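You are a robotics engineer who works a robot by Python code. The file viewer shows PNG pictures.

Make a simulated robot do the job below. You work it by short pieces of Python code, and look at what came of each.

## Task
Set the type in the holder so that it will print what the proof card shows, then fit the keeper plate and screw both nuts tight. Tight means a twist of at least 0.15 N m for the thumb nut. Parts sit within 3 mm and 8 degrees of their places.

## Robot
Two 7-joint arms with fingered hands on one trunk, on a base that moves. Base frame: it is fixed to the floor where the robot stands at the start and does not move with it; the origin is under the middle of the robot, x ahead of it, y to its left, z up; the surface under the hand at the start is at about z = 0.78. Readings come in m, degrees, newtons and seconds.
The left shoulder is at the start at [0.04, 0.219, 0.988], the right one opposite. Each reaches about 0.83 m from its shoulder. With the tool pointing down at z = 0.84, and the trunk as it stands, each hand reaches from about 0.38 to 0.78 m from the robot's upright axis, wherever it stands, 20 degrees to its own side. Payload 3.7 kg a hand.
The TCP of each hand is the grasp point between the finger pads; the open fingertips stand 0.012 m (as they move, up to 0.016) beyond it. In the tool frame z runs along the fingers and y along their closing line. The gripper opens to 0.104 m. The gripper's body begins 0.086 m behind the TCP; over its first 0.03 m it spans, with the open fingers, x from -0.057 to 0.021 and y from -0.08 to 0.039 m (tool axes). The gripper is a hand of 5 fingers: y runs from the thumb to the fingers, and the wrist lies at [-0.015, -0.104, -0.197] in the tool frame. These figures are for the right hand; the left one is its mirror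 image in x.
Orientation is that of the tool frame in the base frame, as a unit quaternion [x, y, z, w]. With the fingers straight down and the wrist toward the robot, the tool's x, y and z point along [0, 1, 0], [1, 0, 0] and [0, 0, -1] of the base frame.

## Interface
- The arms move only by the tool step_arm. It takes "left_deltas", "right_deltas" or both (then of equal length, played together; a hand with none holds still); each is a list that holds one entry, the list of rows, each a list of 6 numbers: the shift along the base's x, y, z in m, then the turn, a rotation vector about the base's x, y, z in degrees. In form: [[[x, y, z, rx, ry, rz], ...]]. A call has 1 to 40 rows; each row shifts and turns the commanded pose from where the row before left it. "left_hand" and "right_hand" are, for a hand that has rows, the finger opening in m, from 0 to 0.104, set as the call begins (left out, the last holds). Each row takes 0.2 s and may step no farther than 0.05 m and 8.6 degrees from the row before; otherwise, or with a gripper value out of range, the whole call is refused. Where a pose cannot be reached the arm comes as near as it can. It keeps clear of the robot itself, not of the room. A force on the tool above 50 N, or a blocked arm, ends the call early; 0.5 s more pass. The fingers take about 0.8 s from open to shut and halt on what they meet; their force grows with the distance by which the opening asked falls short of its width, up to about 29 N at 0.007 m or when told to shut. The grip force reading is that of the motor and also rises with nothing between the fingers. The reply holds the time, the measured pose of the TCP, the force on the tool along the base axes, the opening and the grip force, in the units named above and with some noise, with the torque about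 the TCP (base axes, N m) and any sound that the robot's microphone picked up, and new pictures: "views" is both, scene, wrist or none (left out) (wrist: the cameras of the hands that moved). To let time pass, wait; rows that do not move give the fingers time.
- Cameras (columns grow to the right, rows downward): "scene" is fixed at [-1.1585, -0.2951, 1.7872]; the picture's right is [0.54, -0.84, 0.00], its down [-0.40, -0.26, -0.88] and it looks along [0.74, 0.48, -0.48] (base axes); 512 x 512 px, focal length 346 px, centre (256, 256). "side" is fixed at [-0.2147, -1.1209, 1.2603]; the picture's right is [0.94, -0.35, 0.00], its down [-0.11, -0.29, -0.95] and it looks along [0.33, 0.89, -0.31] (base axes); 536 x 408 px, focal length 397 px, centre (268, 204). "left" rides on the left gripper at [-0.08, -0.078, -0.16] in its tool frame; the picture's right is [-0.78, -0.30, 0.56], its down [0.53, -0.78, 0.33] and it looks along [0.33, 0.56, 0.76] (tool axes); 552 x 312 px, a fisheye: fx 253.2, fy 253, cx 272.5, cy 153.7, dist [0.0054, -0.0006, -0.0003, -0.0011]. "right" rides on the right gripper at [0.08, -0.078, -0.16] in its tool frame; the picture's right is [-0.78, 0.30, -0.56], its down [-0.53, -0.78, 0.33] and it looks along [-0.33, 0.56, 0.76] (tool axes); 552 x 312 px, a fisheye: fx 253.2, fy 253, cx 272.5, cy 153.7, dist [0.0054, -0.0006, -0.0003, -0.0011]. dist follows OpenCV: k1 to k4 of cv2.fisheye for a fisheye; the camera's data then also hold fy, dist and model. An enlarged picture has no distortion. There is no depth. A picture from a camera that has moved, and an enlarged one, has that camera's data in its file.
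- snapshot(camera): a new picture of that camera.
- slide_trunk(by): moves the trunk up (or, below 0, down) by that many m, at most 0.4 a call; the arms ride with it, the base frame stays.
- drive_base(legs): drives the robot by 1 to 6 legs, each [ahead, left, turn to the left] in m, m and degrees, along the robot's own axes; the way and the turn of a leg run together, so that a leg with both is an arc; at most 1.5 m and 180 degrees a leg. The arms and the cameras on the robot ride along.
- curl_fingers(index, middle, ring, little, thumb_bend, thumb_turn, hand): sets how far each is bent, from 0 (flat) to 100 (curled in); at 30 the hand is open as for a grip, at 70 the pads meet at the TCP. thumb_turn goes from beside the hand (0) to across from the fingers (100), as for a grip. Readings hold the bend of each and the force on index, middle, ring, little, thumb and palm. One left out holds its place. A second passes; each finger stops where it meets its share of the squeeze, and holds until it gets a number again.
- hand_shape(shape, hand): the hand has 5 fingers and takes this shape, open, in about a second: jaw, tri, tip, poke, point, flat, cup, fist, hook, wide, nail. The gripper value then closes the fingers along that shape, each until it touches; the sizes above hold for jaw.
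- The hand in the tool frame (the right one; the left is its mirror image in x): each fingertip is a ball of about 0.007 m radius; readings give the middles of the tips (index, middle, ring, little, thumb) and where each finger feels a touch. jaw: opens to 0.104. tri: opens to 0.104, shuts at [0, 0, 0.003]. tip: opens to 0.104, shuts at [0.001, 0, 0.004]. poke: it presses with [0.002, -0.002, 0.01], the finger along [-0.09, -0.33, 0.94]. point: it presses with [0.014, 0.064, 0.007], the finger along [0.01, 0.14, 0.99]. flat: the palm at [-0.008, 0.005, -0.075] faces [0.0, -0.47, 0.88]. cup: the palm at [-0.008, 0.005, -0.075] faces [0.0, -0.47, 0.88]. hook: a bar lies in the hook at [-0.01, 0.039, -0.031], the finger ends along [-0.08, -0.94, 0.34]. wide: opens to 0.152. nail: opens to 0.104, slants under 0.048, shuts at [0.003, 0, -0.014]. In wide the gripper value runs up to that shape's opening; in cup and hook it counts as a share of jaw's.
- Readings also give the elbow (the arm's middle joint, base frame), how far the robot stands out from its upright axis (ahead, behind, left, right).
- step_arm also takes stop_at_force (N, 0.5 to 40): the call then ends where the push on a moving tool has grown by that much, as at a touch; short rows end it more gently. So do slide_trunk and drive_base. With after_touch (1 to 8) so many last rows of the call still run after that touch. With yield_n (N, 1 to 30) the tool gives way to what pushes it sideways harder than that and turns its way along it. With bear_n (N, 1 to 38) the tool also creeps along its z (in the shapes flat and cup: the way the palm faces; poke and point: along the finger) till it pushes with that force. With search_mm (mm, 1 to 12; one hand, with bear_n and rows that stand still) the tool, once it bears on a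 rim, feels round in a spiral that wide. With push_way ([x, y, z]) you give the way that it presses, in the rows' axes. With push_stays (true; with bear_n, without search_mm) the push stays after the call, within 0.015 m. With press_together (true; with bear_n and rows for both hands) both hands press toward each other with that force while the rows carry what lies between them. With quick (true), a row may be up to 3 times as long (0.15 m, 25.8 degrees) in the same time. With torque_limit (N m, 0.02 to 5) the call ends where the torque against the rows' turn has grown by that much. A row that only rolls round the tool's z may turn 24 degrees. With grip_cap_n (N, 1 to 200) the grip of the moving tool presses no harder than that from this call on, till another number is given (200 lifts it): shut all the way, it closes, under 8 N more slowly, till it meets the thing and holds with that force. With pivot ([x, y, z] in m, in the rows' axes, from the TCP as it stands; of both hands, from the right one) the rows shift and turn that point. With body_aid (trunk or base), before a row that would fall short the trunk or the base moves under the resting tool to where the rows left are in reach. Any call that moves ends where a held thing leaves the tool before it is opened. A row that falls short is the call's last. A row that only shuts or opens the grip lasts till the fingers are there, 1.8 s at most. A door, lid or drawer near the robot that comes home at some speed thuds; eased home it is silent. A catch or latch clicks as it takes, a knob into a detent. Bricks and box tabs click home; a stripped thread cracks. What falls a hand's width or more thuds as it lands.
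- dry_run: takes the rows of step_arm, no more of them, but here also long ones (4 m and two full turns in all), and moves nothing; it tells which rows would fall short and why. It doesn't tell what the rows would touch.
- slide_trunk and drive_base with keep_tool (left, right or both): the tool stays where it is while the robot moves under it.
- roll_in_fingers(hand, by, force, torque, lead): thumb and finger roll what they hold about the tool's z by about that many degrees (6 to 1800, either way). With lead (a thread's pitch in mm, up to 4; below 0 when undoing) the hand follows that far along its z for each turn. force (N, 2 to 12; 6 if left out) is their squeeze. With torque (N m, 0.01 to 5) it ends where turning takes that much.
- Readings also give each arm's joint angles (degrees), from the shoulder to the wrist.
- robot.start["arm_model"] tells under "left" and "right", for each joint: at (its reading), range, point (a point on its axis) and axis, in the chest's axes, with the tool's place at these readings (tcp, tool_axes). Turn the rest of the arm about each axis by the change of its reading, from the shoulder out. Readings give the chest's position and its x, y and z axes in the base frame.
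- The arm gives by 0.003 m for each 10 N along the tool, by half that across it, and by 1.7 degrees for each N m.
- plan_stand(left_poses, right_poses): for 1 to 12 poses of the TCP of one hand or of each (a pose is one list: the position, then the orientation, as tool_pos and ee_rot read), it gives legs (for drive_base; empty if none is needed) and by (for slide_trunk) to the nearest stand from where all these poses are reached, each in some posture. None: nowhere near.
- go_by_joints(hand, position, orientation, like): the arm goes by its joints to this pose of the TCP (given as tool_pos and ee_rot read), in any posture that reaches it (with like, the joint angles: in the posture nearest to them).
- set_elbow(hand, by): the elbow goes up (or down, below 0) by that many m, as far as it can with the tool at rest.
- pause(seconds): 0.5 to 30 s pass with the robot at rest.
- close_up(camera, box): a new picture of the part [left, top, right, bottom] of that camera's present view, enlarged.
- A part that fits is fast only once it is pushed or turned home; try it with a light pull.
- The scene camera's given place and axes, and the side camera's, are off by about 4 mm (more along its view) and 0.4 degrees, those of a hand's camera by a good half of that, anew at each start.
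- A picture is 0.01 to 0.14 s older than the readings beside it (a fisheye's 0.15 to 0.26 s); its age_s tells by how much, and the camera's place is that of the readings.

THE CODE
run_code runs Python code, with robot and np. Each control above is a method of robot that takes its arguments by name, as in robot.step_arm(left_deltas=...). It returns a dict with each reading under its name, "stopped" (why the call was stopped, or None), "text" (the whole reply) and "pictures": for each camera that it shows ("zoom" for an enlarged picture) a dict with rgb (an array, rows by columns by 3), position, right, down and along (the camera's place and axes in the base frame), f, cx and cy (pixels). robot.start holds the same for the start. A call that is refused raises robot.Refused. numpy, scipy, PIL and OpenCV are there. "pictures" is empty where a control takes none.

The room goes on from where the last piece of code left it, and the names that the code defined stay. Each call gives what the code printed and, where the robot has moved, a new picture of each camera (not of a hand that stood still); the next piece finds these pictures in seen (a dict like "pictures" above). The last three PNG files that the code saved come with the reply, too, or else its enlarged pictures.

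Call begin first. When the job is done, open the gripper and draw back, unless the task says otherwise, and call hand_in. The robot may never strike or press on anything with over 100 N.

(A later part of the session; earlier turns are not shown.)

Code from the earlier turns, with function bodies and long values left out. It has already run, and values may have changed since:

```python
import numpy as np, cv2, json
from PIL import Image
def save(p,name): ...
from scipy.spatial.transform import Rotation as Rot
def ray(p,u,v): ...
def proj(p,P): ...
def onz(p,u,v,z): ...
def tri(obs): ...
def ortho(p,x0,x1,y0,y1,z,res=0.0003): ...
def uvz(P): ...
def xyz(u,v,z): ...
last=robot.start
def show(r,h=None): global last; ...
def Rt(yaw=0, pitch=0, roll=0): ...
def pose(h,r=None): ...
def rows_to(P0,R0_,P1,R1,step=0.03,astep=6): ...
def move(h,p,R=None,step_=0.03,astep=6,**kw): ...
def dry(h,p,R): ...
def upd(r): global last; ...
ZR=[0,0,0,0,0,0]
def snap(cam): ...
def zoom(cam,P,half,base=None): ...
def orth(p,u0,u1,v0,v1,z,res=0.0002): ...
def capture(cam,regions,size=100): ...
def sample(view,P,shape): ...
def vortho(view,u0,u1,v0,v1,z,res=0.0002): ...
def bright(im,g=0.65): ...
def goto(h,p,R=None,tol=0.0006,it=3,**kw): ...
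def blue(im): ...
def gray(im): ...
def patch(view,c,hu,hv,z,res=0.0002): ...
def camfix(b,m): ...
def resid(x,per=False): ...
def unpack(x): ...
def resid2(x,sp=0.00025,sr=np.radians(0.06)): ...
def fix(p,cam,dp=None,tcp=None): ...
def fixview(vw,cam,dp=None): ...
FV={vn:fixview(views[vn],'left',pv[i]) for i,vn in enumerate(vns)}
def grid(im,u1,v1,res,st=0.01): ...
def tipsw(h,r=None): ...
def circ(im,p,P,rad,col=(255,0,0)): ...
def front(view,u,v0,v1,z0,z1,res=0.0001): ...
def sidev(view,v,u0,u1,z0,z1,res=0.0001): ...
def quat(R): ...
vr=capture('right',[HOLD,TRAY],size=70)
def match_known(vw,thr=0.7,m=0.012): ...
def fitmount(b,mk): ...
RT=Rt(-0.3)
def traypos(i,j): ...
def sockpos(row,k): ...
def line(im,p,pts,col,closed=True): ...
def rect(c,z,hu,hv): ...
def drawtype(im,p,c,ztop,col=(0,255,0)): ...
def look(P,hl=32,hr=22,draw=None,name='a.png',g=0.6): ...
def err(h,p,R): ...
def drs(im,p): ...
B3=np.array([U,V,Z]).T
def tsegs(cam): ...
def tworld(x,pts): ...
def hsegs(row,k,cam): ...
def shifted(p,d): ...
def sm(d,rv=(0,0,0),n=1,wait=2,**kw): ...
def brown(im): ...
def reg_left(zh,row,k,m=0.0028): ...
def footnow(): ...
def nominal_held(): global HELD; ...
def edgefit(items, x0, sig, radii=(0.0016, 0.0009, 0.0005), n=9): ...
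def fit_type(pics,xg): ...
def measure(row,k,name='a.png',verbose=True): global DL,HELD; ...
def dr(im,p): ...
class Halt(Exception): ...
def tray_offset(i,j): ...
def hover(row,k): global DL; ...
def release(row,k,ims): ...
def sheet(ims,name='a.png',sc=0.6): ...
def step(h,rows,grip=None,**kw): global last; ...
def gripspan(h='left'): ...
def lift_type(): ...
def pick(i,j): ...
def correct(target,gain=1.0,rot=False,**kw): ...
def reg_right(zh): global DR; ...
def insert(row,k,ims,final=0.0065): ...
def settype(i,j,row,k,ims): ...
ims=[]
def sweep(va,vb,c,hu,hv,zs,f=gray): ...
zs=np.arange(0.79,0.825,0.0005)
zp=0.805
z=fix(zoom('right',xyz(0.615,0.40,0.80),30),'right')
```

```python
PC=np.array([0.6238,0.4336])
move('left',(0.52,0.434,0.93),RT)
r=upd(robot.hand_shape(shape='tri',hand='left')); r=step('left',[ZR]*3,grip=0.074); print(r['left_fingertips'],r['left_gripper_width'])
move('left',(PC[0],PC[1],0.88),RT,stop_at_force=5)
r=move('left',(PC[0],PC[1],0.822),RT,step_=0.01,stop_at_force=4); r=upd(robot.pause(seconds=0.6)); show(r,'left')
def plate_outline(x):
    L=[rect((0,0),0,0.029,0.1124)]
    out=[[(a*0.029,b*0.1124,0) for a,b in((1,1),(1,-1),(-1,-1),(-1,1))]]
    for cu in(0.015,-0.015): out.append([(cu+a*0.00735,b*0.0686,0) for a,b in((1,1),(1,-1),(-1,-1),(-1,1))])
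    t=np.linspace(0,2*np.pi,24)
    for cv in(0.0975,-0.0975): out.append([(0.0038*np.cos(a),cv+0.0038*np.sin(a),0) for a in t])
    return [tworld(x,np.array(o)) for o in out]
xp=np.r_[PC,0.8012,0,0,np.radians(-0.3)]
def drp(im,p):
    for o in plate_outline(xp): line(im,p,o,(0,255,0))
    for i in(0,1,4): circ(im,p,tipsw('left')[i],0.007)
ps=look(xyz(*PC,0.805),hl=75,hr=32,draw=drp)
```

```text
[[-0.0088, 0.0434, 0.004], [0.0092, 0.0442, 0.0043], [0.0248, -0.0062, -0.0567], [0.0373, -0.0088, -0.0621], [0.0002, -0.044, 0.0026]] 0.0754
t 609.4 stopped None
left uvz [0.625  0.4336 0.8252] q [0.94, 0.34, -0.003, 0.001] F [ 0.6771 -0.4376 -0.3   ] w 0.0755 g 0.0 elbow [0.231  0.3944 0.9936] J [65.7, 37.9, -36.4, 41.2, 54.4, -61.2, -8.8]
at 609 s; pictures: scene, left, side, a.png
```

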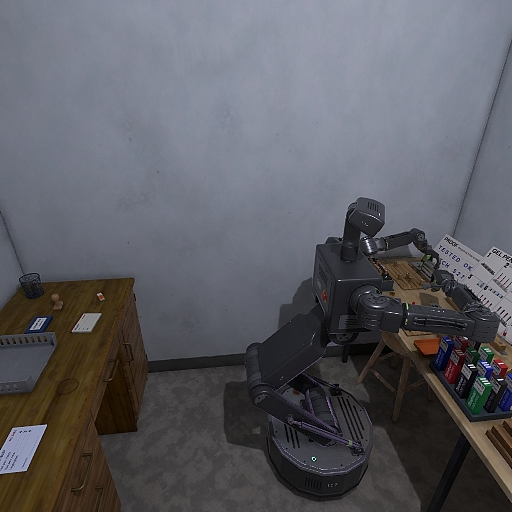

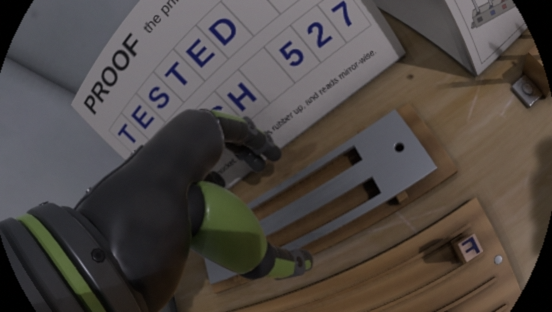

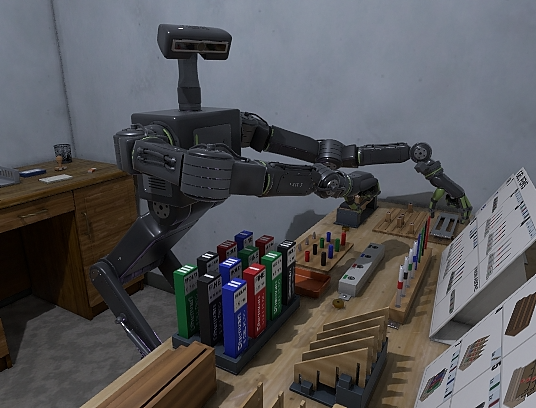

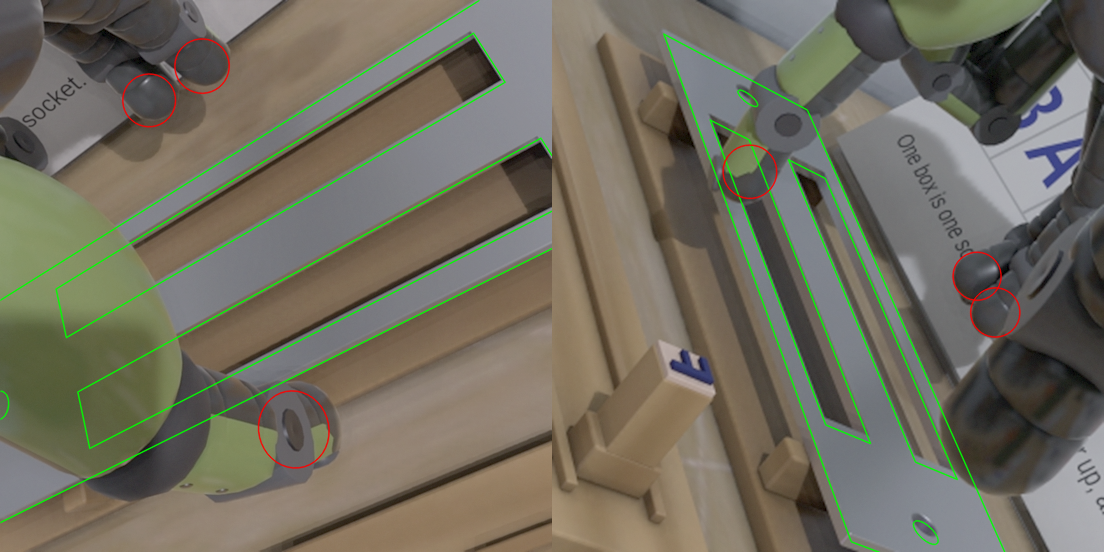

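```python
p=uvz(pose('left')[0]); e=np.array([PC[0]+0.0005,PC[1],0.8035])-p
r=sm((e[0]*0.6,e[1]*0.6,e[2]),n=6,wait=1,stop_at_force=3); r=step('left',[ZR]*3,grip=0.066); r=upd(robot.pause(seconds=0.6)); show(r,'left'); print(uvz(tipsw('left'))[[0,1,4]])
zr=fix(zoom('right',xyz(*PC,0.802),26),'right')
im=bright(sidev(dict(base=zr,tiles=[]),PC[1],0.565,0.685,0.775,0.835,0.0001)).copy()
for t in uvz(tipsw('left'))[[0,1,4]]: cv2.circle(im,(int((t[0]-0.565)/1e-4),int((0.835-t[2])/1e-4)),70,(255,0,0),1)
cv2.rectangle(im,(int((PC[0]-0.029-0.565)/1e-4),int((0.835-0.8012)/1e-4)),(int((PC[0]+0.029-0.565)/1e-4),int((0.835-0.7972)/1e-4)),(0,255,0),1)
Image.fromarray(im).save('b.png')
ps=look(xyz(*PC,0.80),hl=75,hr=32,draw=drp)
```

```text
t 612.8 stopped None
left uvz [0.6244 0.4317 0.8029] q [0.94, 0.34, -0.003, 0.001] F [-0.45   -0.5362 -1.1   ] w 0.0674 g 0.0 elbow [0.2262 0.3923 0.9893] J [63.9, 37.3, -36.0, 39.8, 54.6, -58.8, -9.8]
[[0.6649 0.4241 0.7992]
 [0.6642 0.4404 0.7986]
 [0.5832 0.4317 0.7998]]
at 613 s; pictures: scene, left, side, b.png, a.png
```

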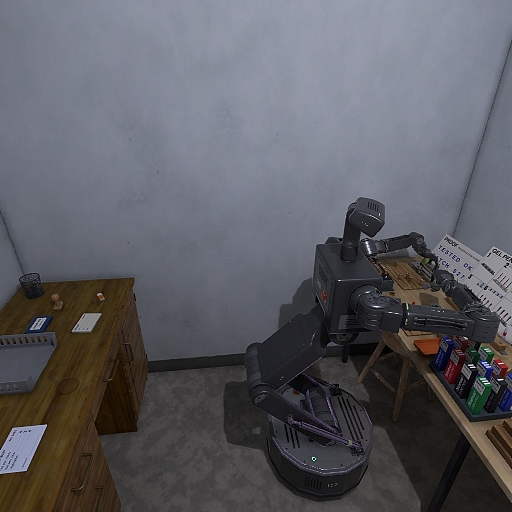

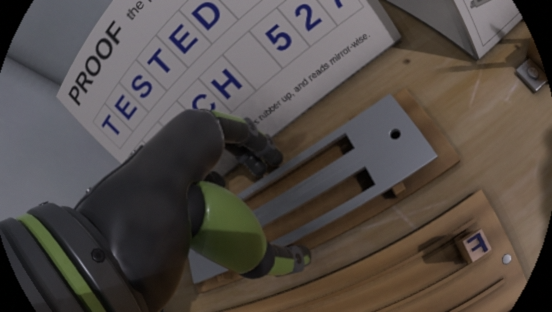

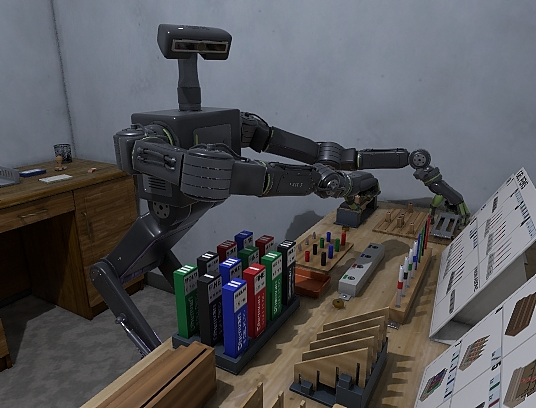

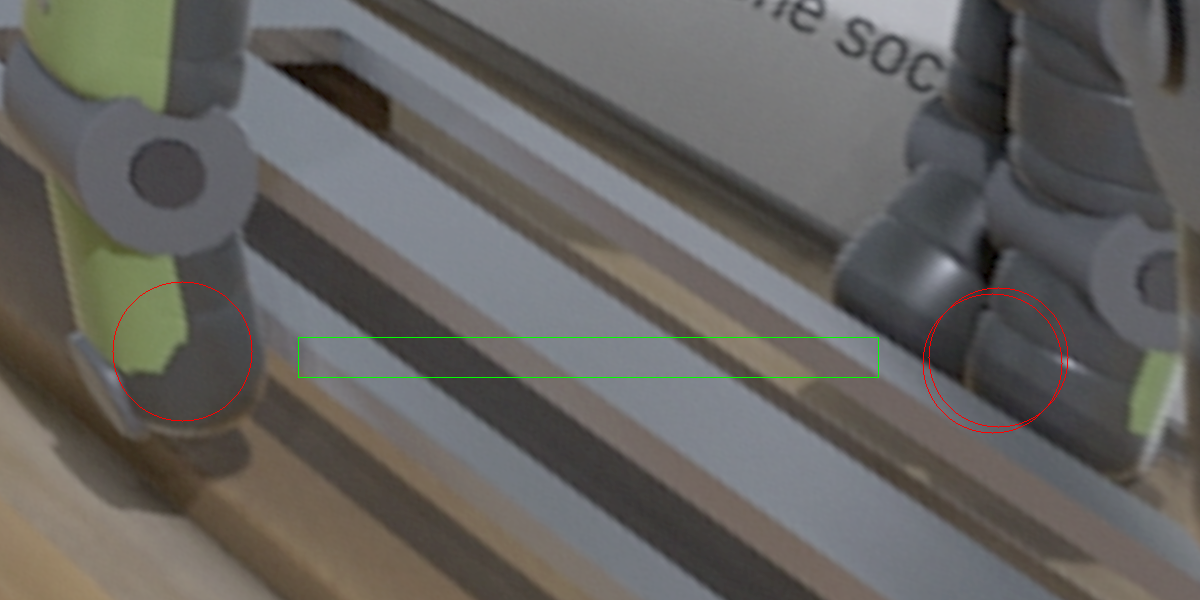

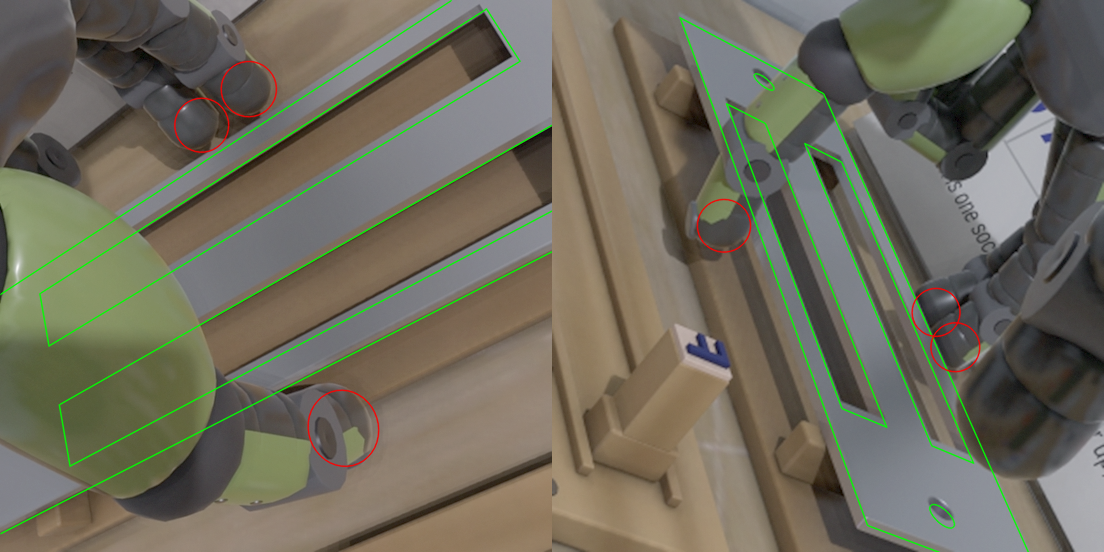

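```python
sm((0,0.001,0),n=1,wait=1)
r=step('left',[ZR]*4,grip=0.04,grip_cap_n=12); r=upd(robot.pause(seconds=0.6)); show(r,'left'); print(r['left_finger forces'],r['left_touch'],r['left_fingertips'],uvz(r['left_mean force']))
r=sm((0,0,0.008),n=4,wait=3); show(r,'left'); print(r['left_finger forces'],r['left_touch'],uvz(r['left_mean force']),uvz(r['left_torque']))
xp=np.r_[PC,0.8092,0,0,np.radians(-0.3)]
ps=look(xyz(*PC,0.805),hl=110,hr=36,draw=drp)
```

```text
t 615.9 stopped None
left uvz [0.6261 0.434  0.803 ] q [0.94, 0.34, -0.003, 0.001] F [ 0.1532 -0.1286  0.    ] w 0.0518 g 12.2 elbow [0.2286 0.39   0.9883] J [64.2, 37.0, -36.0, 39.1, 54.6, -58.6, -10.3]
[6.0, 5.9, 0.0, 0.0, 11.9, 0.0] [[-0.0078, 0.0273, 0.0046], [0.0089, 0.0279, 0.0041], None, None, [-0.0004, -0.0303, 0.0033]] [[-0.0084, 0.0328, 0.0041], [0.0092, 0.0331, 0.0037], [0.0249, -0.004, -0.0664], [0.0365, -0.0048, -0.0706], [-0.0003, -0.0344, 0.0037]] [0.0171 0.1293 0.04  ]
t 617.3 stopped None
left uvz [0.6254 0.4336 0.8108] q [0.94, 0.34, -0.003, 0.001] F [ 0.5266  0.472  -1.1   ] w 0.0518 g 11.9 elbow [0.2304 0.392  0.9918] J [64.7, 37.4, -35.9, 40.0, 54.4, -59.7, -9.7]
[5.9, 6.0, 0.0, 0.0, 12.0, 0.0] [[-0.0076, 0.028, 0.0039], [0.0087, 0.0278, 0.0039], None, None, [-0.0004, -0.0298, 0.0032]] [-0.1352  0.1656 -0.79  ] [0.0346 0.0101 0.03  ]
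at 617 s; pictures: scene, left, side, a.png
```

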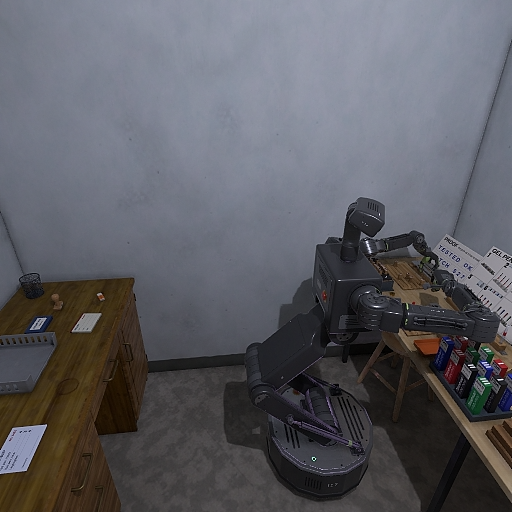

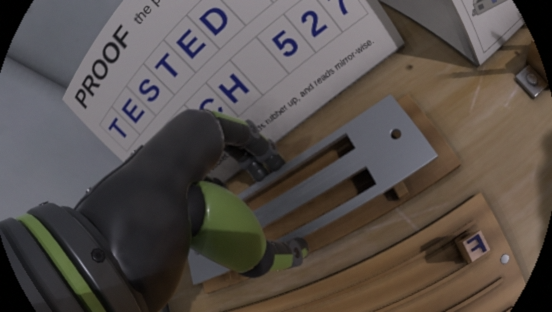

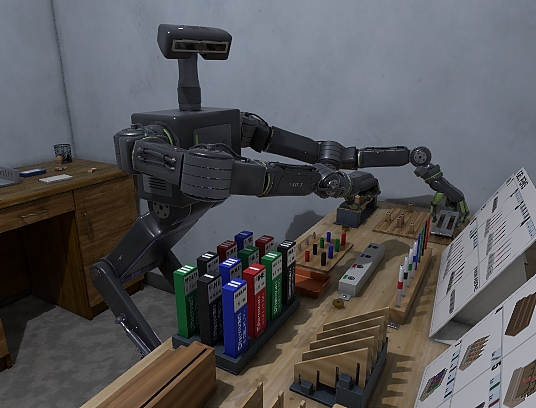

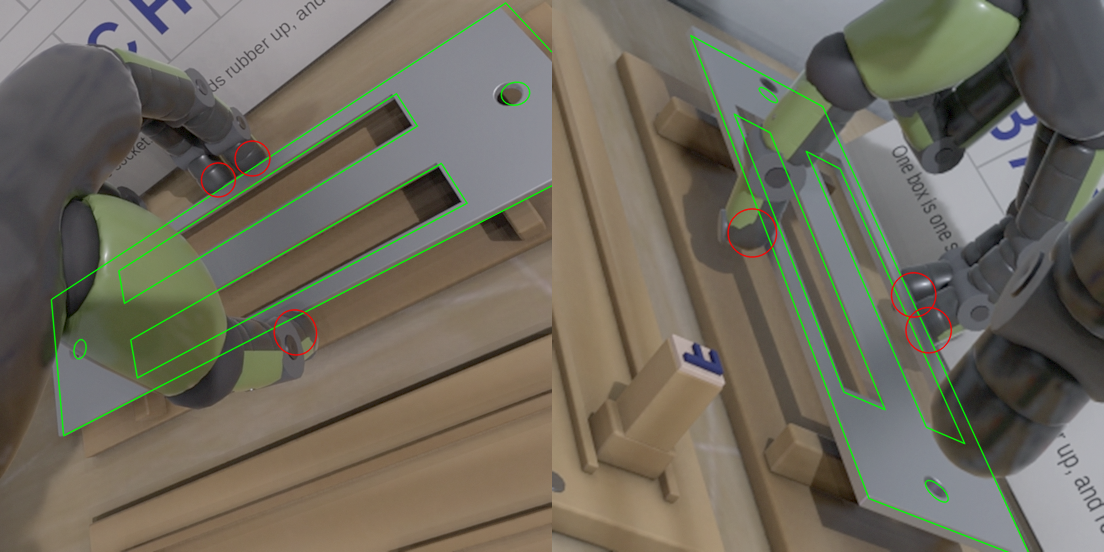

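```python
HC=np.array([0.33275,0.4353])
sm((0,0,0.10),n=8,wait=1)
move('left',(HC[0]+0.001,HC[1],0.915),RT,step_=0.015)
r=move('left',(HC[0]+0.001,HC[1],0.895),RT,step_=0.005,stop_at_force=2.5); r=upd(robot.pause(seconds=0.6)); show(r,'left'); print(r['left_finger forces'],r['left_touch'])
p=uvz(pose('left')[0]); xp=np.r_[p+[-0.001,0,-0.0018],0,0,np.radians(-0.3)]
def drp(im,p):
    for o in plate_outline(xp): line(im,p,o,(0,255,0))
ps=look(xyz(HC[0],0.39,0.885),hl=90,hr=40,draw=drp)
```

```text
t 625.9 stopped None
left uvz [0.3334 0.4361 0.896 ] q [0.94, 0.34, 0.001, 0.001] F [ 0.4473 -0.2448 -1.5   ] w 0.0514 g 12.3 elbow [-0.047   0.521   1.1668] J [34.0, 109.5, -44.4, 120.5, 82.9, -40.0, 27.4]
[5.9, 5.9, 0.0, 0.0, 11.7, 0.0] [[-0.0085, 0.0279, 0.0043], [0.0089, 0.0276, 0.0036], None, None, [0.0006, -0.0298, 0.0043]]
at 626 s; pictures: scene, left, side, a.png
```

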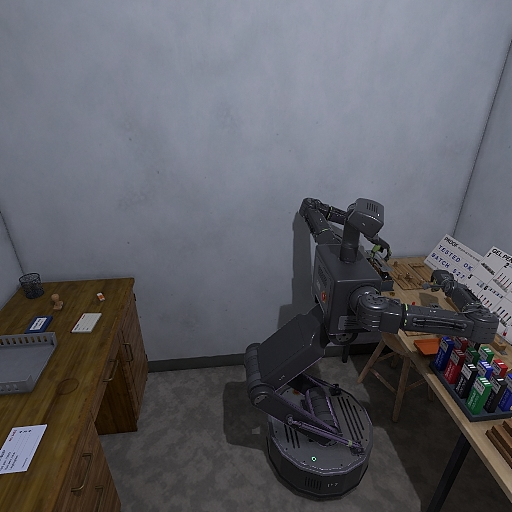

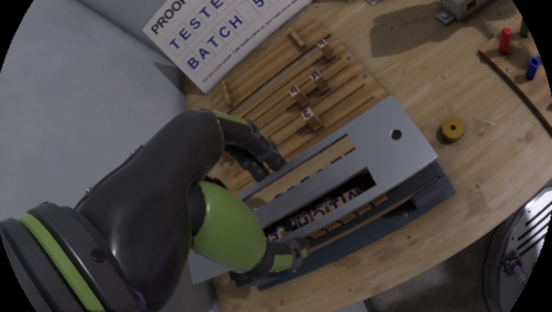

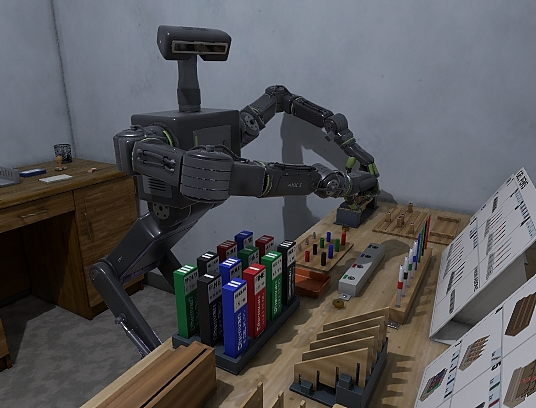

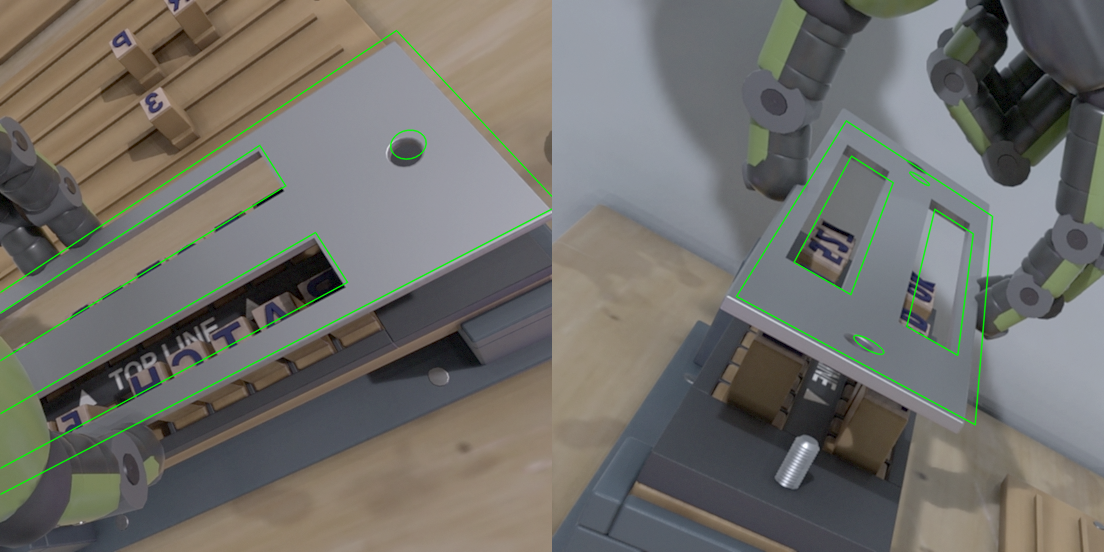

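```python
def psegs(cam):
    L,W,sl,sw=0.1124,0.029,0.0686,0.00735; S_=[((-W+.002,-L,0),(W-.002,-L,0)) if cam=='left' else ((-W+.002,-L,-0.004),(W-.002,-L,-0.004))]
    for cu in(0.015,-0.015):
        S_.append(((cu-sw+.001,-sl,0),(cu+sw-.001,-sl,0)))
        if cam=='left': S_.append(((cu-sw,-sl+.002,0),(cu-sw,-0.01,0)))
        else:
            S_.append(((cu-sw+.001,sl,0),(cu+sw-.001,sl,0)))
            S_.append(((cu-sw,-sl+.002,0),(cu-sw,0,0))); S_.append(((cu-sw,0,0),(cu-sw,sl-.002,0)))
    if cam=='left':
        S_+=[((W,-L+.002,0),(W,-0.06,0)),((W,-0.06,0),(W,-0.02,0)),((-W,-L+.002,-0.004),(-W,-0.06,-0.004))]
    else:
        S_+=[((W,-L+.002,0),(W,-0.02,0)),((W,0.03,0),(W,L-.002,0)),((-W,-L+.002,0),(-W,-0.02,0)),((-W,0.03,0),(-W,L-.002,0)),((-W+.002,L,0),(W-.002,L,0)),((-W,-L,-0.0005),(-W,-L,-0.0035)),((W,-L,-0.0005),(W,-L,-0.0035))]
    return np.array(S_,float)
STUD=[np.array([0.3322,0.3378]),np.array([0.3333,0.5328])]
XH=np.r_[HC,0.8459,0,0,np.radians(-0.35)]
def hsegs2(cam):
    L,W=0.1124,0.029
    if cam=='right': return np.array([((-0.003,-0.0975,0.003),(-0.003,-0.0975,0.011)),((0.003,-0.0975,0.003),(0.003,-0.0975,0.011)),((-W+.002,-L,0),(W-.002,-L,0)),((-W+.002,-L,-0.009),(W-.002,-L,-0.009))])
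    return np.array([((-W,-L+.005,-0.009),(-W,-0.085,-0.009)),((-W,-0.07,-0.009),(-W,-0.02,-0.009))])
PH=None
def plate_now():
    P,Rm=pose('left'); Rq=B3.T@Rm
    return np.r_[uvz(P)+Rq@PH[0],Rot.from_matrix(Rq@PH[1]).as_rotvec()]
def pmeasure(xg=None,name='a.png'):
    global PH
    xg=plate_now() if xg is None else xg
    bl=fix(snap('left'),'left'); br=fix(snap('right'),'right')
    zl=fix(zoom('left',xyz(HC[0],0.375,xg[2]-0.005),75,bl),'left'); zr=fix(zoom('right',xyz(HC[0],0.385,xg[2]-0.012),40,br),'right')
    d,q0=edgefit([(zr,lambda x:tworld(XH+np.r_[x[0],0,x[1],0,0,0],hsegs2('right')))],np.array([-0.0004,-0.0002]),np.array([0.001,0.001]),radii=(0.001,0.0006,0.0004))
    zr=shifted(zr,np.array([d[0],0,d[1]]))
    # x: plate pose; last two: error of the left camera (u,v)
    def fl(x): return tworld(x[:6]+np.r_[x[6],0,0,0,0,0],psegs('left'))
    best=None
    for dx in [np.zeros(7),np.r_[-.001,0,.001,0,0,0,0],np.r_[.001,0,-.001,0,0,0,0],np.r_[0,0,.001,.01,0,0,0],np.r_[0,0,0,-.01,0,0,0],np.r_[0,0,0,0,0,.01,0],np.r_[0,0,0,0,0,-.01,0]]:
        x,q=edgefit([(zl,fl),(zr,lambda x:tworld(x[:6],psegs('right')))],np.r_[xg,0]+dx,np.r_[[0.002]*3,[0.03]*3,0.001],radii=(0.0025,0.0012,0.0007,0.0005))
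        if best is None or q>best[1]: best=(x,q)
        if best[1]>0.85: break
    x,q=best; ims=[]
    for cam,pz in(('left',shifted(zl,np.r_[x[6],0,0])),('right',zr)):
        im=bright(pz['rgb'],0.6).copy()
        for sg in tworld(x[:6],psegs(cam)): line(im,pz,sg,(0,255,0),False)
        for sg in tworld(XH,hsegs2(cam)): line(im,pz,sg,(255,0,0),False)
        ims.append(cv2.resize(im,None,fx=1.3,fy=1.3,interpolation=cv2.INTER_CUBIC))
    if name: Image.fromarray(np.hstack(ims)).save(name)
    print('dR',np.round(d*1000,1),round(q0,2),'dLu',round(x[6]*1000,1),'| plate-holder mm',np.round((x[:3]-XH[:3])*1000,2),'rot',np.round(np.degrees(x[3:6]-XH[3:]),2),'q',round(q,2))
    P,Rm=pose('left'); Rq=B3.T@Rm; PH=(Rq.T@(x[:3]-uvz(P)),Rq.T@Rot.from_rotvec(x[3:6]).as_matrix())
    return x[:6],q,np.hstack(ims)
x,q,im=pmeasure(xp+np.r_[-0.001,0,0.001,0,0,0])
```

```text
dR [0.2 0.2] 0.75 dLu 1.6 | plate-holder mm [-2.84  1.97 49.03] rot [1.24 0.75 0.26] q 0.91
at 626 s; pictures: a.png
```

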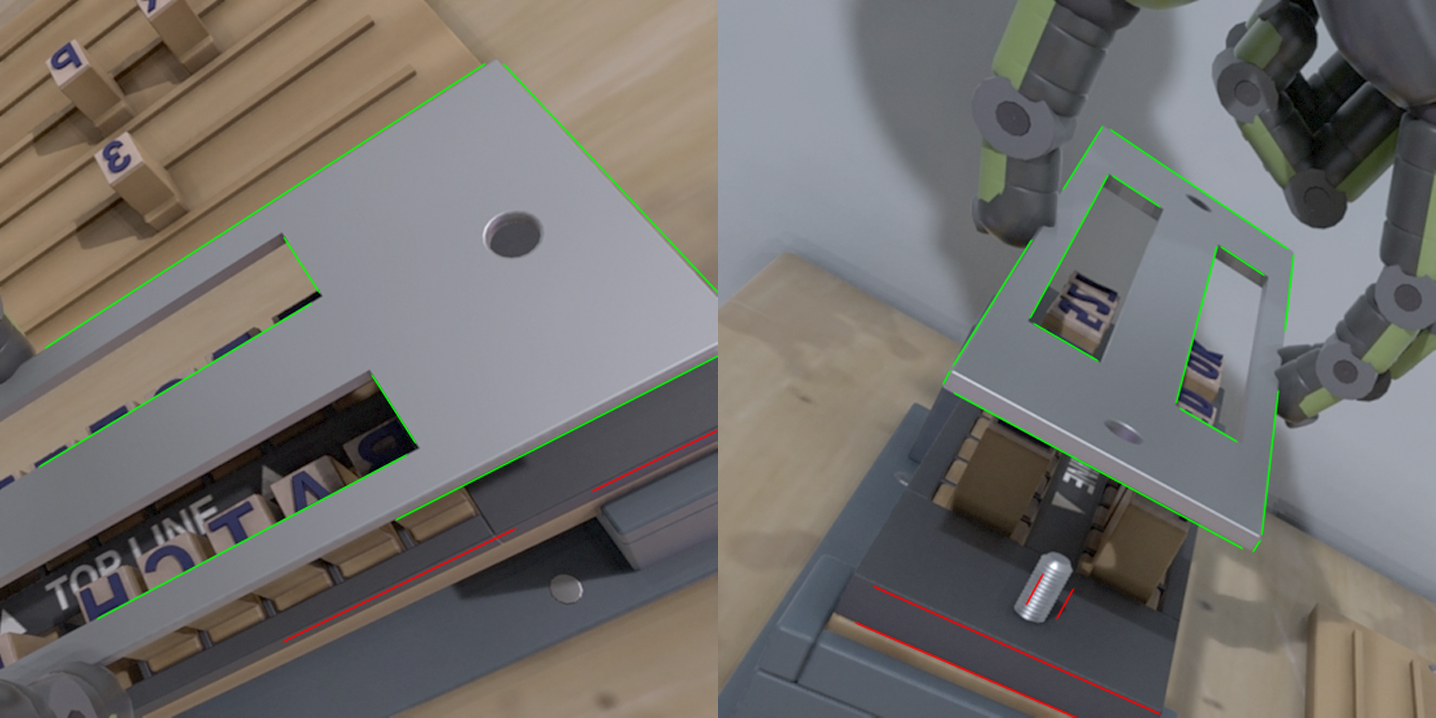

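```python
VR0=fixview(vr,'right')
def reg_stud(zr,m=0.006,z0=0.849,z1=0.864):
    r_=0.0001; u=STUD[0][0]
    T=gray(sidev(VR0,STUD[0][1],u-0.006,u+0.006,z0,z1,r_)); I=gray(sidev(dict(base=zr,tiles=[]),STUD[0][1],u-0.006-m,u+0.006+m,z0-m,z1+m,r_))
    M=cv2.matchTemplate(cv2.GaussianBlur(I,(0,0),2),cv2.GaussianBlur(T,(0,0),2),cv2.TM_CCOEFF_NORMED); _,mx,_,(x_,y_)=cv2.minMaxLoc(M)
    return np.array([x_*r_-m,0,m-y_*r_]),mx
def pmeasure(xg=None,name='a.png',zrange=(0.843,0.864)):
    global PH,DRS
    xg=plate_now() if xg is None else xg
    bl=fix(snap('left'),'left'); br=fix(snap('right'),'right')
    zl=fix(zoom('left',xyz(HC[0],0.375,xg[2]-0.005),75,bl),'left'); zr=fix(zoom('right',xyz(HC[0],0.385,xg[2]-0.012),40,br),'right')
    d,q0=reg_stud(zr,z0=zrange[0],z1=zrange[1])
    if q0<0.7:
        d2,q0=edgefit([(zr,lambda x:tworld(XH+np.r_[DRS[0],0,x[0],0,0,0],hsegs2('right')[2:]))],np.array([DRS[2]]),np.array([0.001]),radii=(0.001,0.0006)); d=np.array([DRS[0],0,d2[0]]); q0=-q0
    DRS=d; zr=shifted(zr,d)
    def fl(x): return tworld(x[:6]+np.r_[x[6],0,0,0,0,0],psegs('left'))
    best=None
    for dx in [np.zeros(7),np.r_[-.001,0,.001,0,0,0,0],np.r_[.001,0,-.001,0,0,0,0],np.r_[0,0,.001,.01,0,0,0],np.r_[0,0,0,-.01,0,0,0],np.r_[0,0,0,0,0,.01,0],np.r_[0,0,0,0,0,-.01,0]]:
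        x,q=edgefit([(zl,fl),(zr,lambda x:tworld(x[:6],psegs('right')))],np.r_[xg,0]+dx,np.r_[[0.002]*3,[0.03]*3,0.001],radii=(0.0025,0.0012,0.0007,0.0005))
        if best is None or q>best[1]: best=(x,q)
        if best[1]>0.85: break
    x,q=best; ims=[]
    for cam,pz in(('left',shifted(zl,np.r_[x[6],0,0])),('right',zr)):
        im=bright(pz['rgb'],0.6).copy()
        for sg in tworld(x[:6],psegs(cam)): line(im,pz,sg,(0,255,0),False)
        for sg in tworld(XH,hsegs2(cam)): line(im,pz,sg,(255,0,0),False)
        ims.append(cv2.resize(im,None,fx=1.3,fy=1.3,interpolation=cv2.INTER_CUBIC))
    if name: Image.fromarray(np.hstack(ims)).save(name)
    print('dR',np.round(d*1000,1),round(q0,2),'dLu',round(x[6]*1000,1),'| plate-holder mm',np.round((x[:3]-XH[:3])*1000,2),'rot',np.round(np.degrees(x[3:6]-XH[3:]),2),'q',round(q,2))
    P,Rm=pose('left'); Rq=B3.T@Rm; PH=(Rq.T@(x[:3]-uvz(P)),Rq.T@Rot.from_rotvec(x[3:6]).as_matrix())
    return x[:6],q,np.hstack(ims)
DRS=np.zeros(3)
x,q,im=pmeasure(x+np.r_[0.0025,0,0,0,0,0]); show(last,'right')
```

```text
dR [-1.7  0.   1.3] 0.98 dLu 0.2 | plate-holder mm [-0.95  2.02 47.98] rot [1.24 0.46 0.23] q 0.92
t 625.9 stopped None
right uvz [0.4374 0.1273 0.9283] q [0.533, 0.791, 0.249, 0.168] F [-0.0123  0.1409 -0.4   ] w 0.0311 g 0.0 elbow [ 0.2734 -0.3336  1.0859] J [90.9, 22.1, -100.9, 93.6, 104.4, -7.6, -14.9]
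at 626 s; pictures: a.png
```

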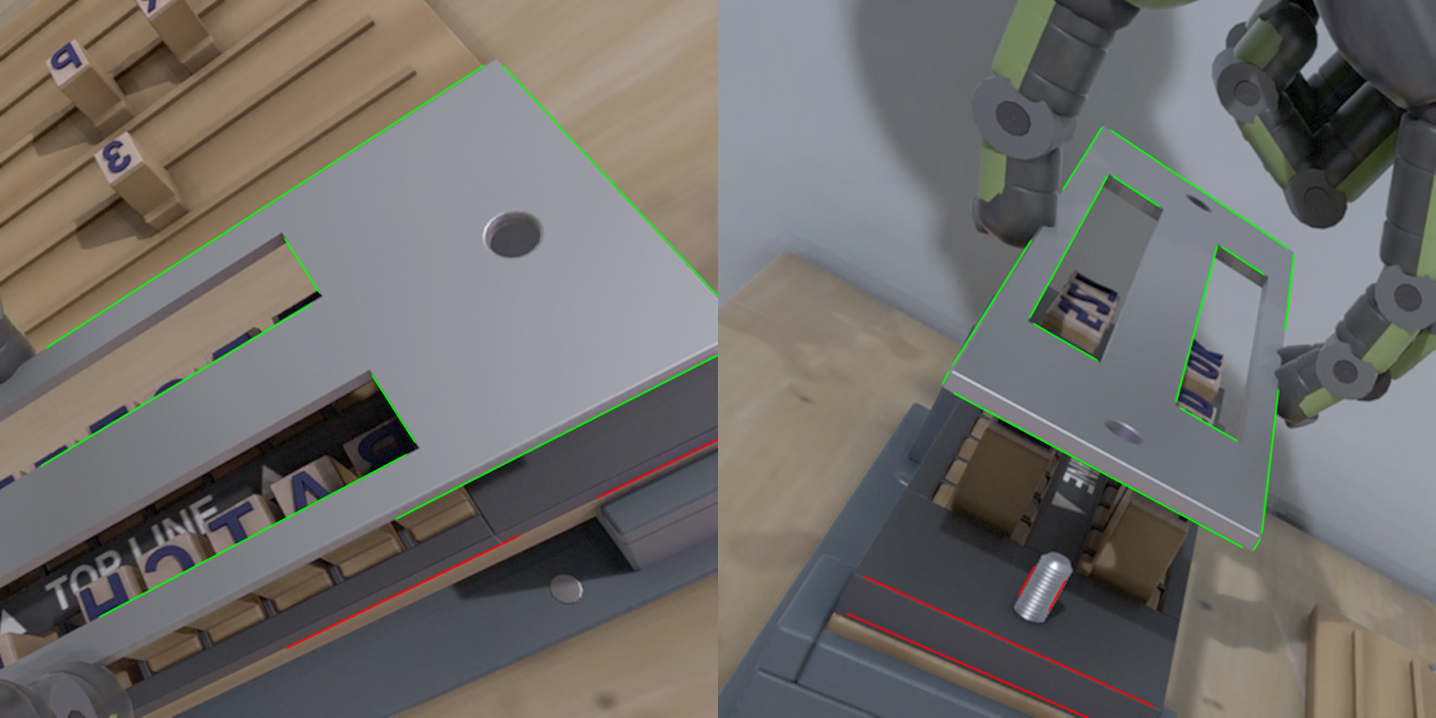

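```python
def pcorrect(h,gain=1.0,rgain=0.6,roll=0.0,dv=0,**kw):
    x=plate_now(); p=uvz(pose('left')[0]); d=(XH[:3]+[0,dv,h]-x[:3]); d[:2]*=gain
    dR=Rot.from_rotvec((XH[3:]+[np.radians(roll),0,0]-x[3:])*rgain); rv=np.degrees(dR.as_rotvec()); d=d+dR.apply(p-x[:3])-(p-x[:3])
    n=int(max(1,np.ceil(np.linalg.norm(d)/0.003)))
    r=sm(d,rv,n=n,**kw); upd(robot.pause(seconds=0.5)); return r
pcorrect(0.0325,gain=0.8,roll=0.6,stop_at_force=2.5)
for it in range(6):
    x,q,im=pmeasure(); e=x-XH
    if abs(e[0])<0.0005 and abs(e[1])<0.0013 and abs(np.degrees(e[5]))<0.3: break
    if it<5: pcorrect(0.032,gain=0.55,rgain=0.5,roll=0.6,stop_at_force=2.5)
```

```text
dR [-1.7  0.   1.2] 0.91 dLu -0.0 | plate-holder mm [ 0.02  2.2  30.78] rot [-0.24 -0.25 -0.95] q 0.96
dR [-1.8  0.   1.2] 0.88 dLu 1.1 | plate-holder mm [ 0.58  1.09 32.28] rot [ 0.49 -0.77  0.09] q 0.85
dR [-1.7  0.   1.3] 0.85 dLu 0.3 | plate-holder mm [-0.14 -1.84 32.88] rot [0.47 0.33 0.14] q 0.96
dR [-1.7  0.   1.3] 0.83 dLu 0.8 | plate-holder mm [-0.21  0.02 30.96] rot [0.49 0.17 0.13] q 0.96
at 632 s; pictures: scene, left, side, a.png
```

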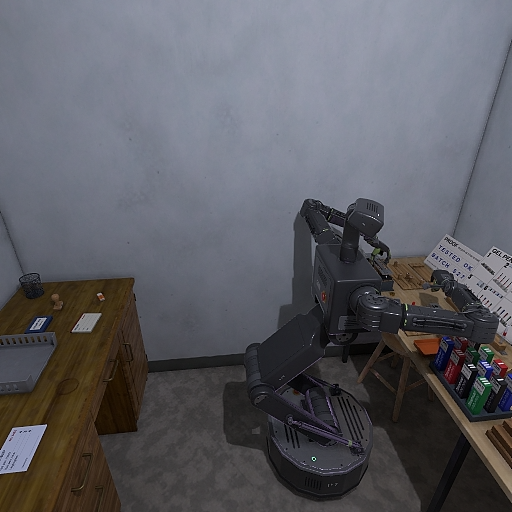

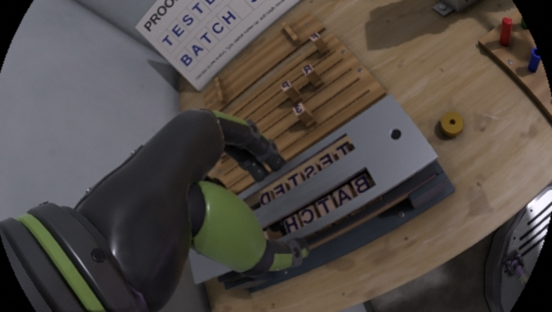

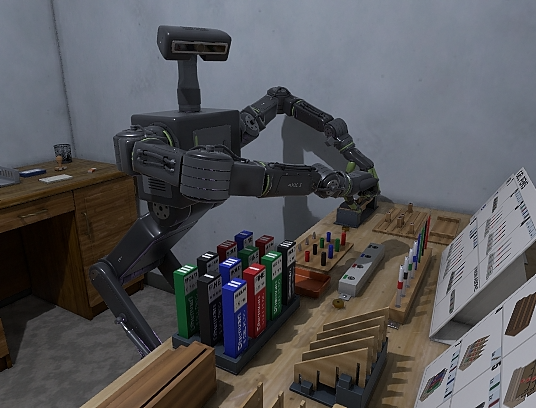

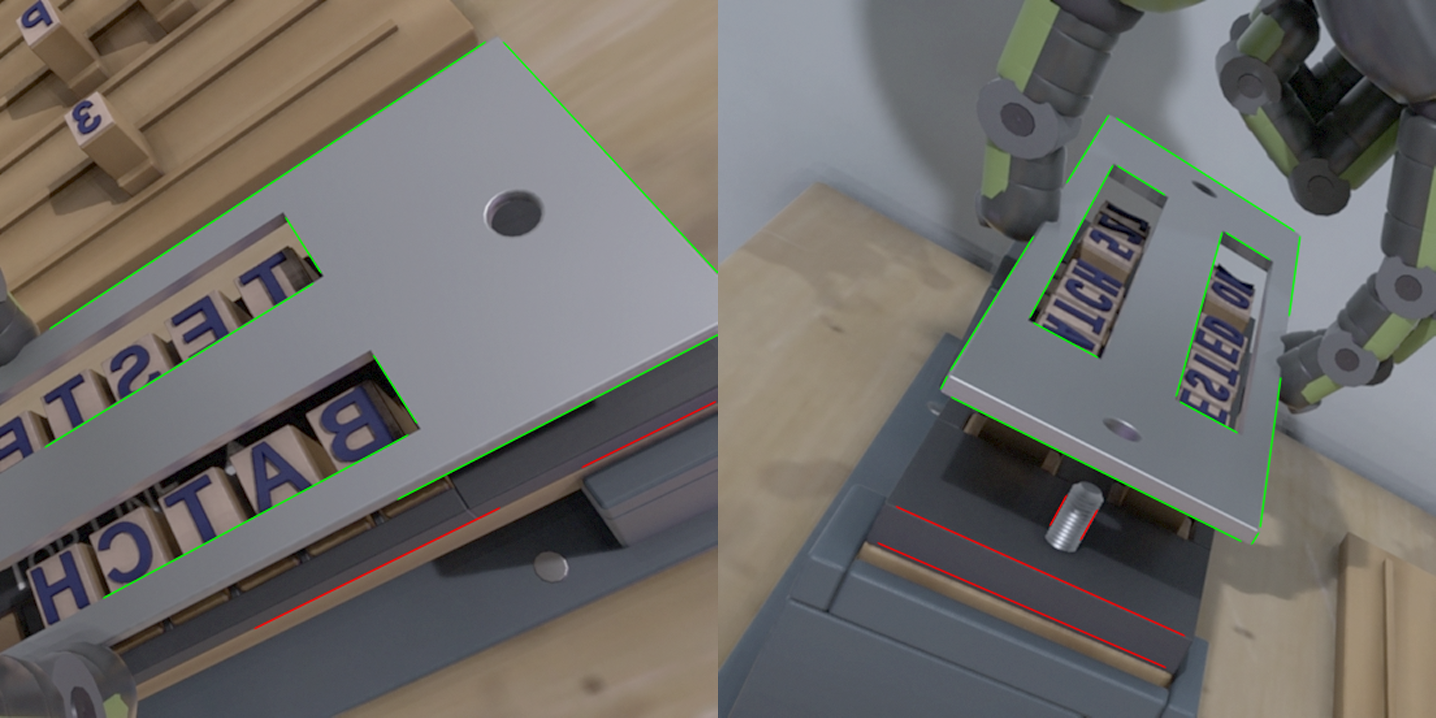

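```python
r=sm((0.0001,0,-0.009),n=15,wait=0,stop_at_force=2.5); r=upd(robot.pause(seconds=0.6)); print('F',uvz(r['left_mean force']),r['left_finger forces'])
x,q,im=pmeasure(zrange=(0.840,0.854))
```

```text
F [ 0.1681  0.107  -1.43  ] [6.3, 5.7, 0.0, 0.0, 12.1, 0.0]
dR [-1.7  0.   1.5] -0.5 dLu 0.7 | plate-holder mm [-0.05  0.89 22.86] rot [1.08 0.38 0.3 ] q 0.87
at 636 s; pictures: scene, left, side, a.png
```

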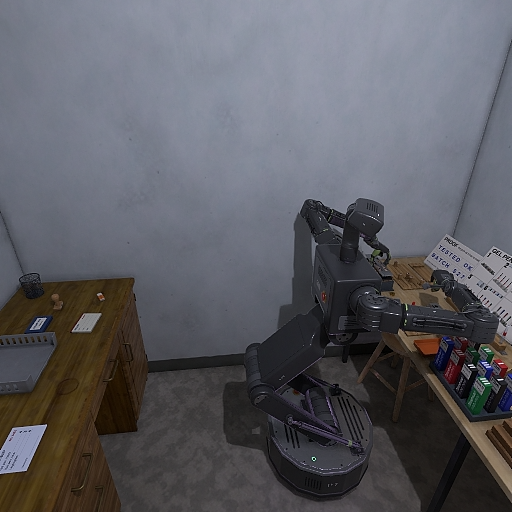

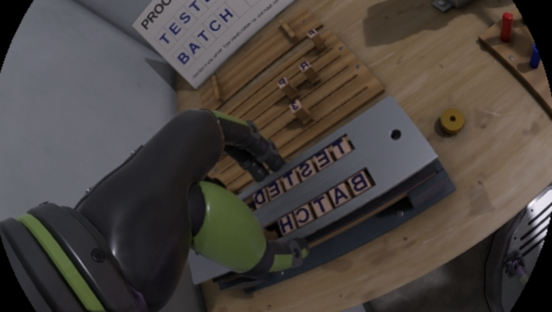

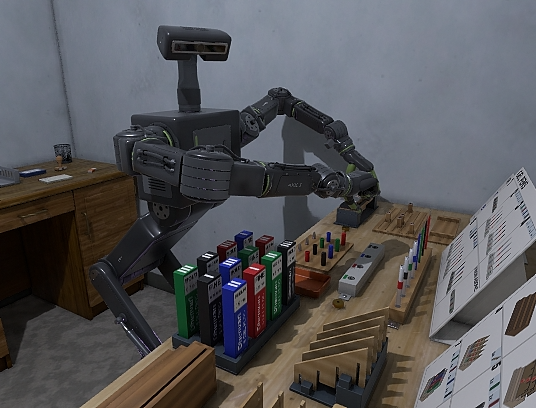

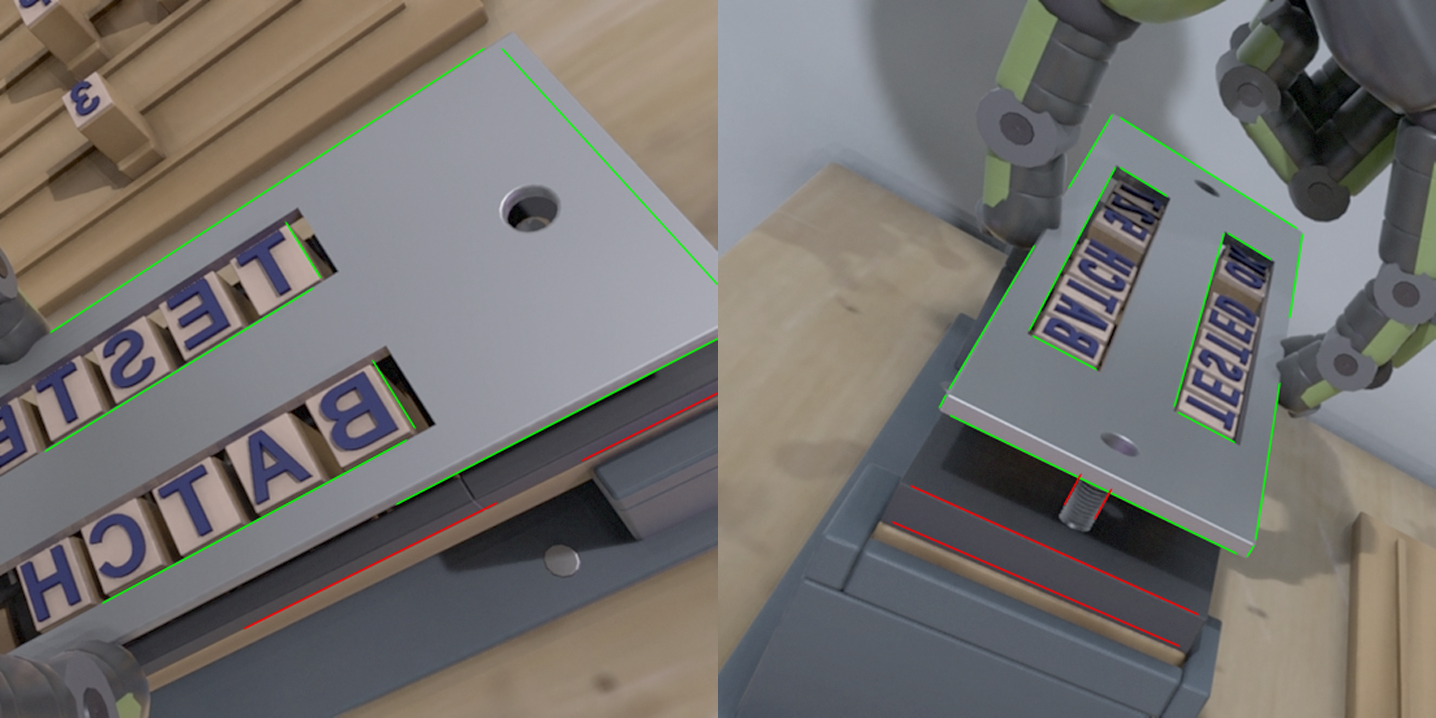

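```python
r=sm((0,0.0004,-0.010),n=16,wait=0,stop_at_force=3); r=upd(robot.pause(seconds=0.6)); print('F',uvz(r['left_mean force']),r['left_finger forces'],(plate_now()-XH)[:3]*1000)
ps=look(xyz(HC[0],0.375,0.855),hl=75,hr=40)
```

```text
F [ 1.0245  0.0541 -0.82  ] [6.3, 6.3, 0.0, 0.0, 12.0, 0.1] [-0.163   2.942  11.6618]
at 643 s; pictures: scene, left, side, a.png
```

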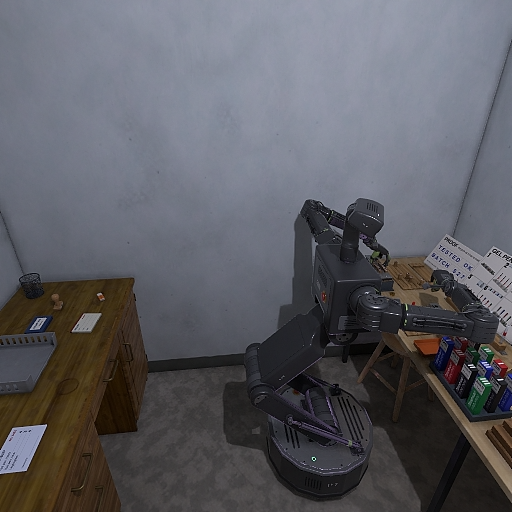

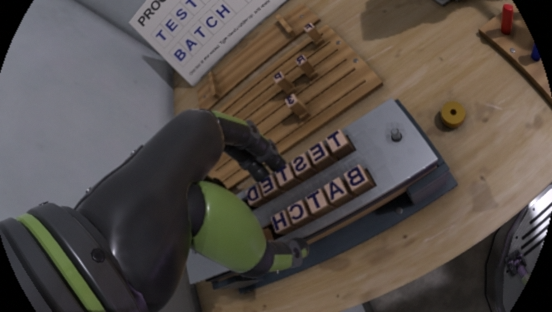

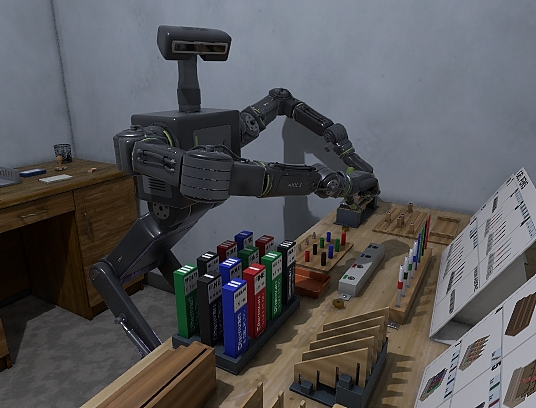

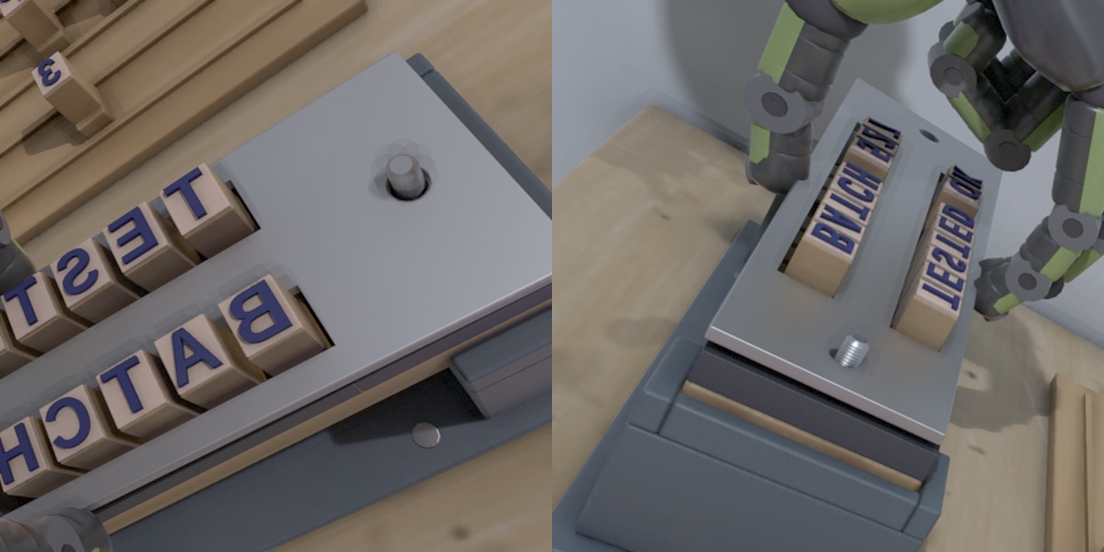

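```python
def psegs(cam,_old=psegs):
    s_=_old(cam)
    if cam=='left': return s_[[0,5,6,7]]
    return np.array([x for x in s_ if abs(x[0][0])>0.025])
xg=plate_now()+np.r_[0,-0.0025,0.001,np.radians(2),0,0]
x,q,im=pmeasure(xg,zrange=(0.856,0.864))
z=fix(zoom('right',xyz(*STUD[1],0.862),10),'right'); im=bright(z['rgb']).copy()
t=np.linspace(0,2*np.pi,30); z=shifted(z,DRS)
line(im,z,[xyz(STUD[1][0]+0.003*np.cos(a),STUD[1][1]+0.003*np.sin(a),0.861) for a in t],(255,0,0))
Image.fromarray(im).save('b.png'); print((tworld(x,np.array([[0,0.0975,0],[0,-0.0975,0]]))@B3-[np.r_[STUD[1],0.8459],np.r_[STUD[0],0.8459]])*1000, uvz(last['left_torque']))
```

```text
dR [-1.8  0.   1.2] 0.91 dLu -0.3 | plate-holder mm [-1.06 -0.03 13.2 ] rot [3.26 1.04 0.25] q 0.92
[[-1.3884 -0.1929 18.7507]
 [-0.7264  0.1235  7.6545]] [0.041  0.0178 0.    ]
at 647 s; pictures: a.png, b.png
```

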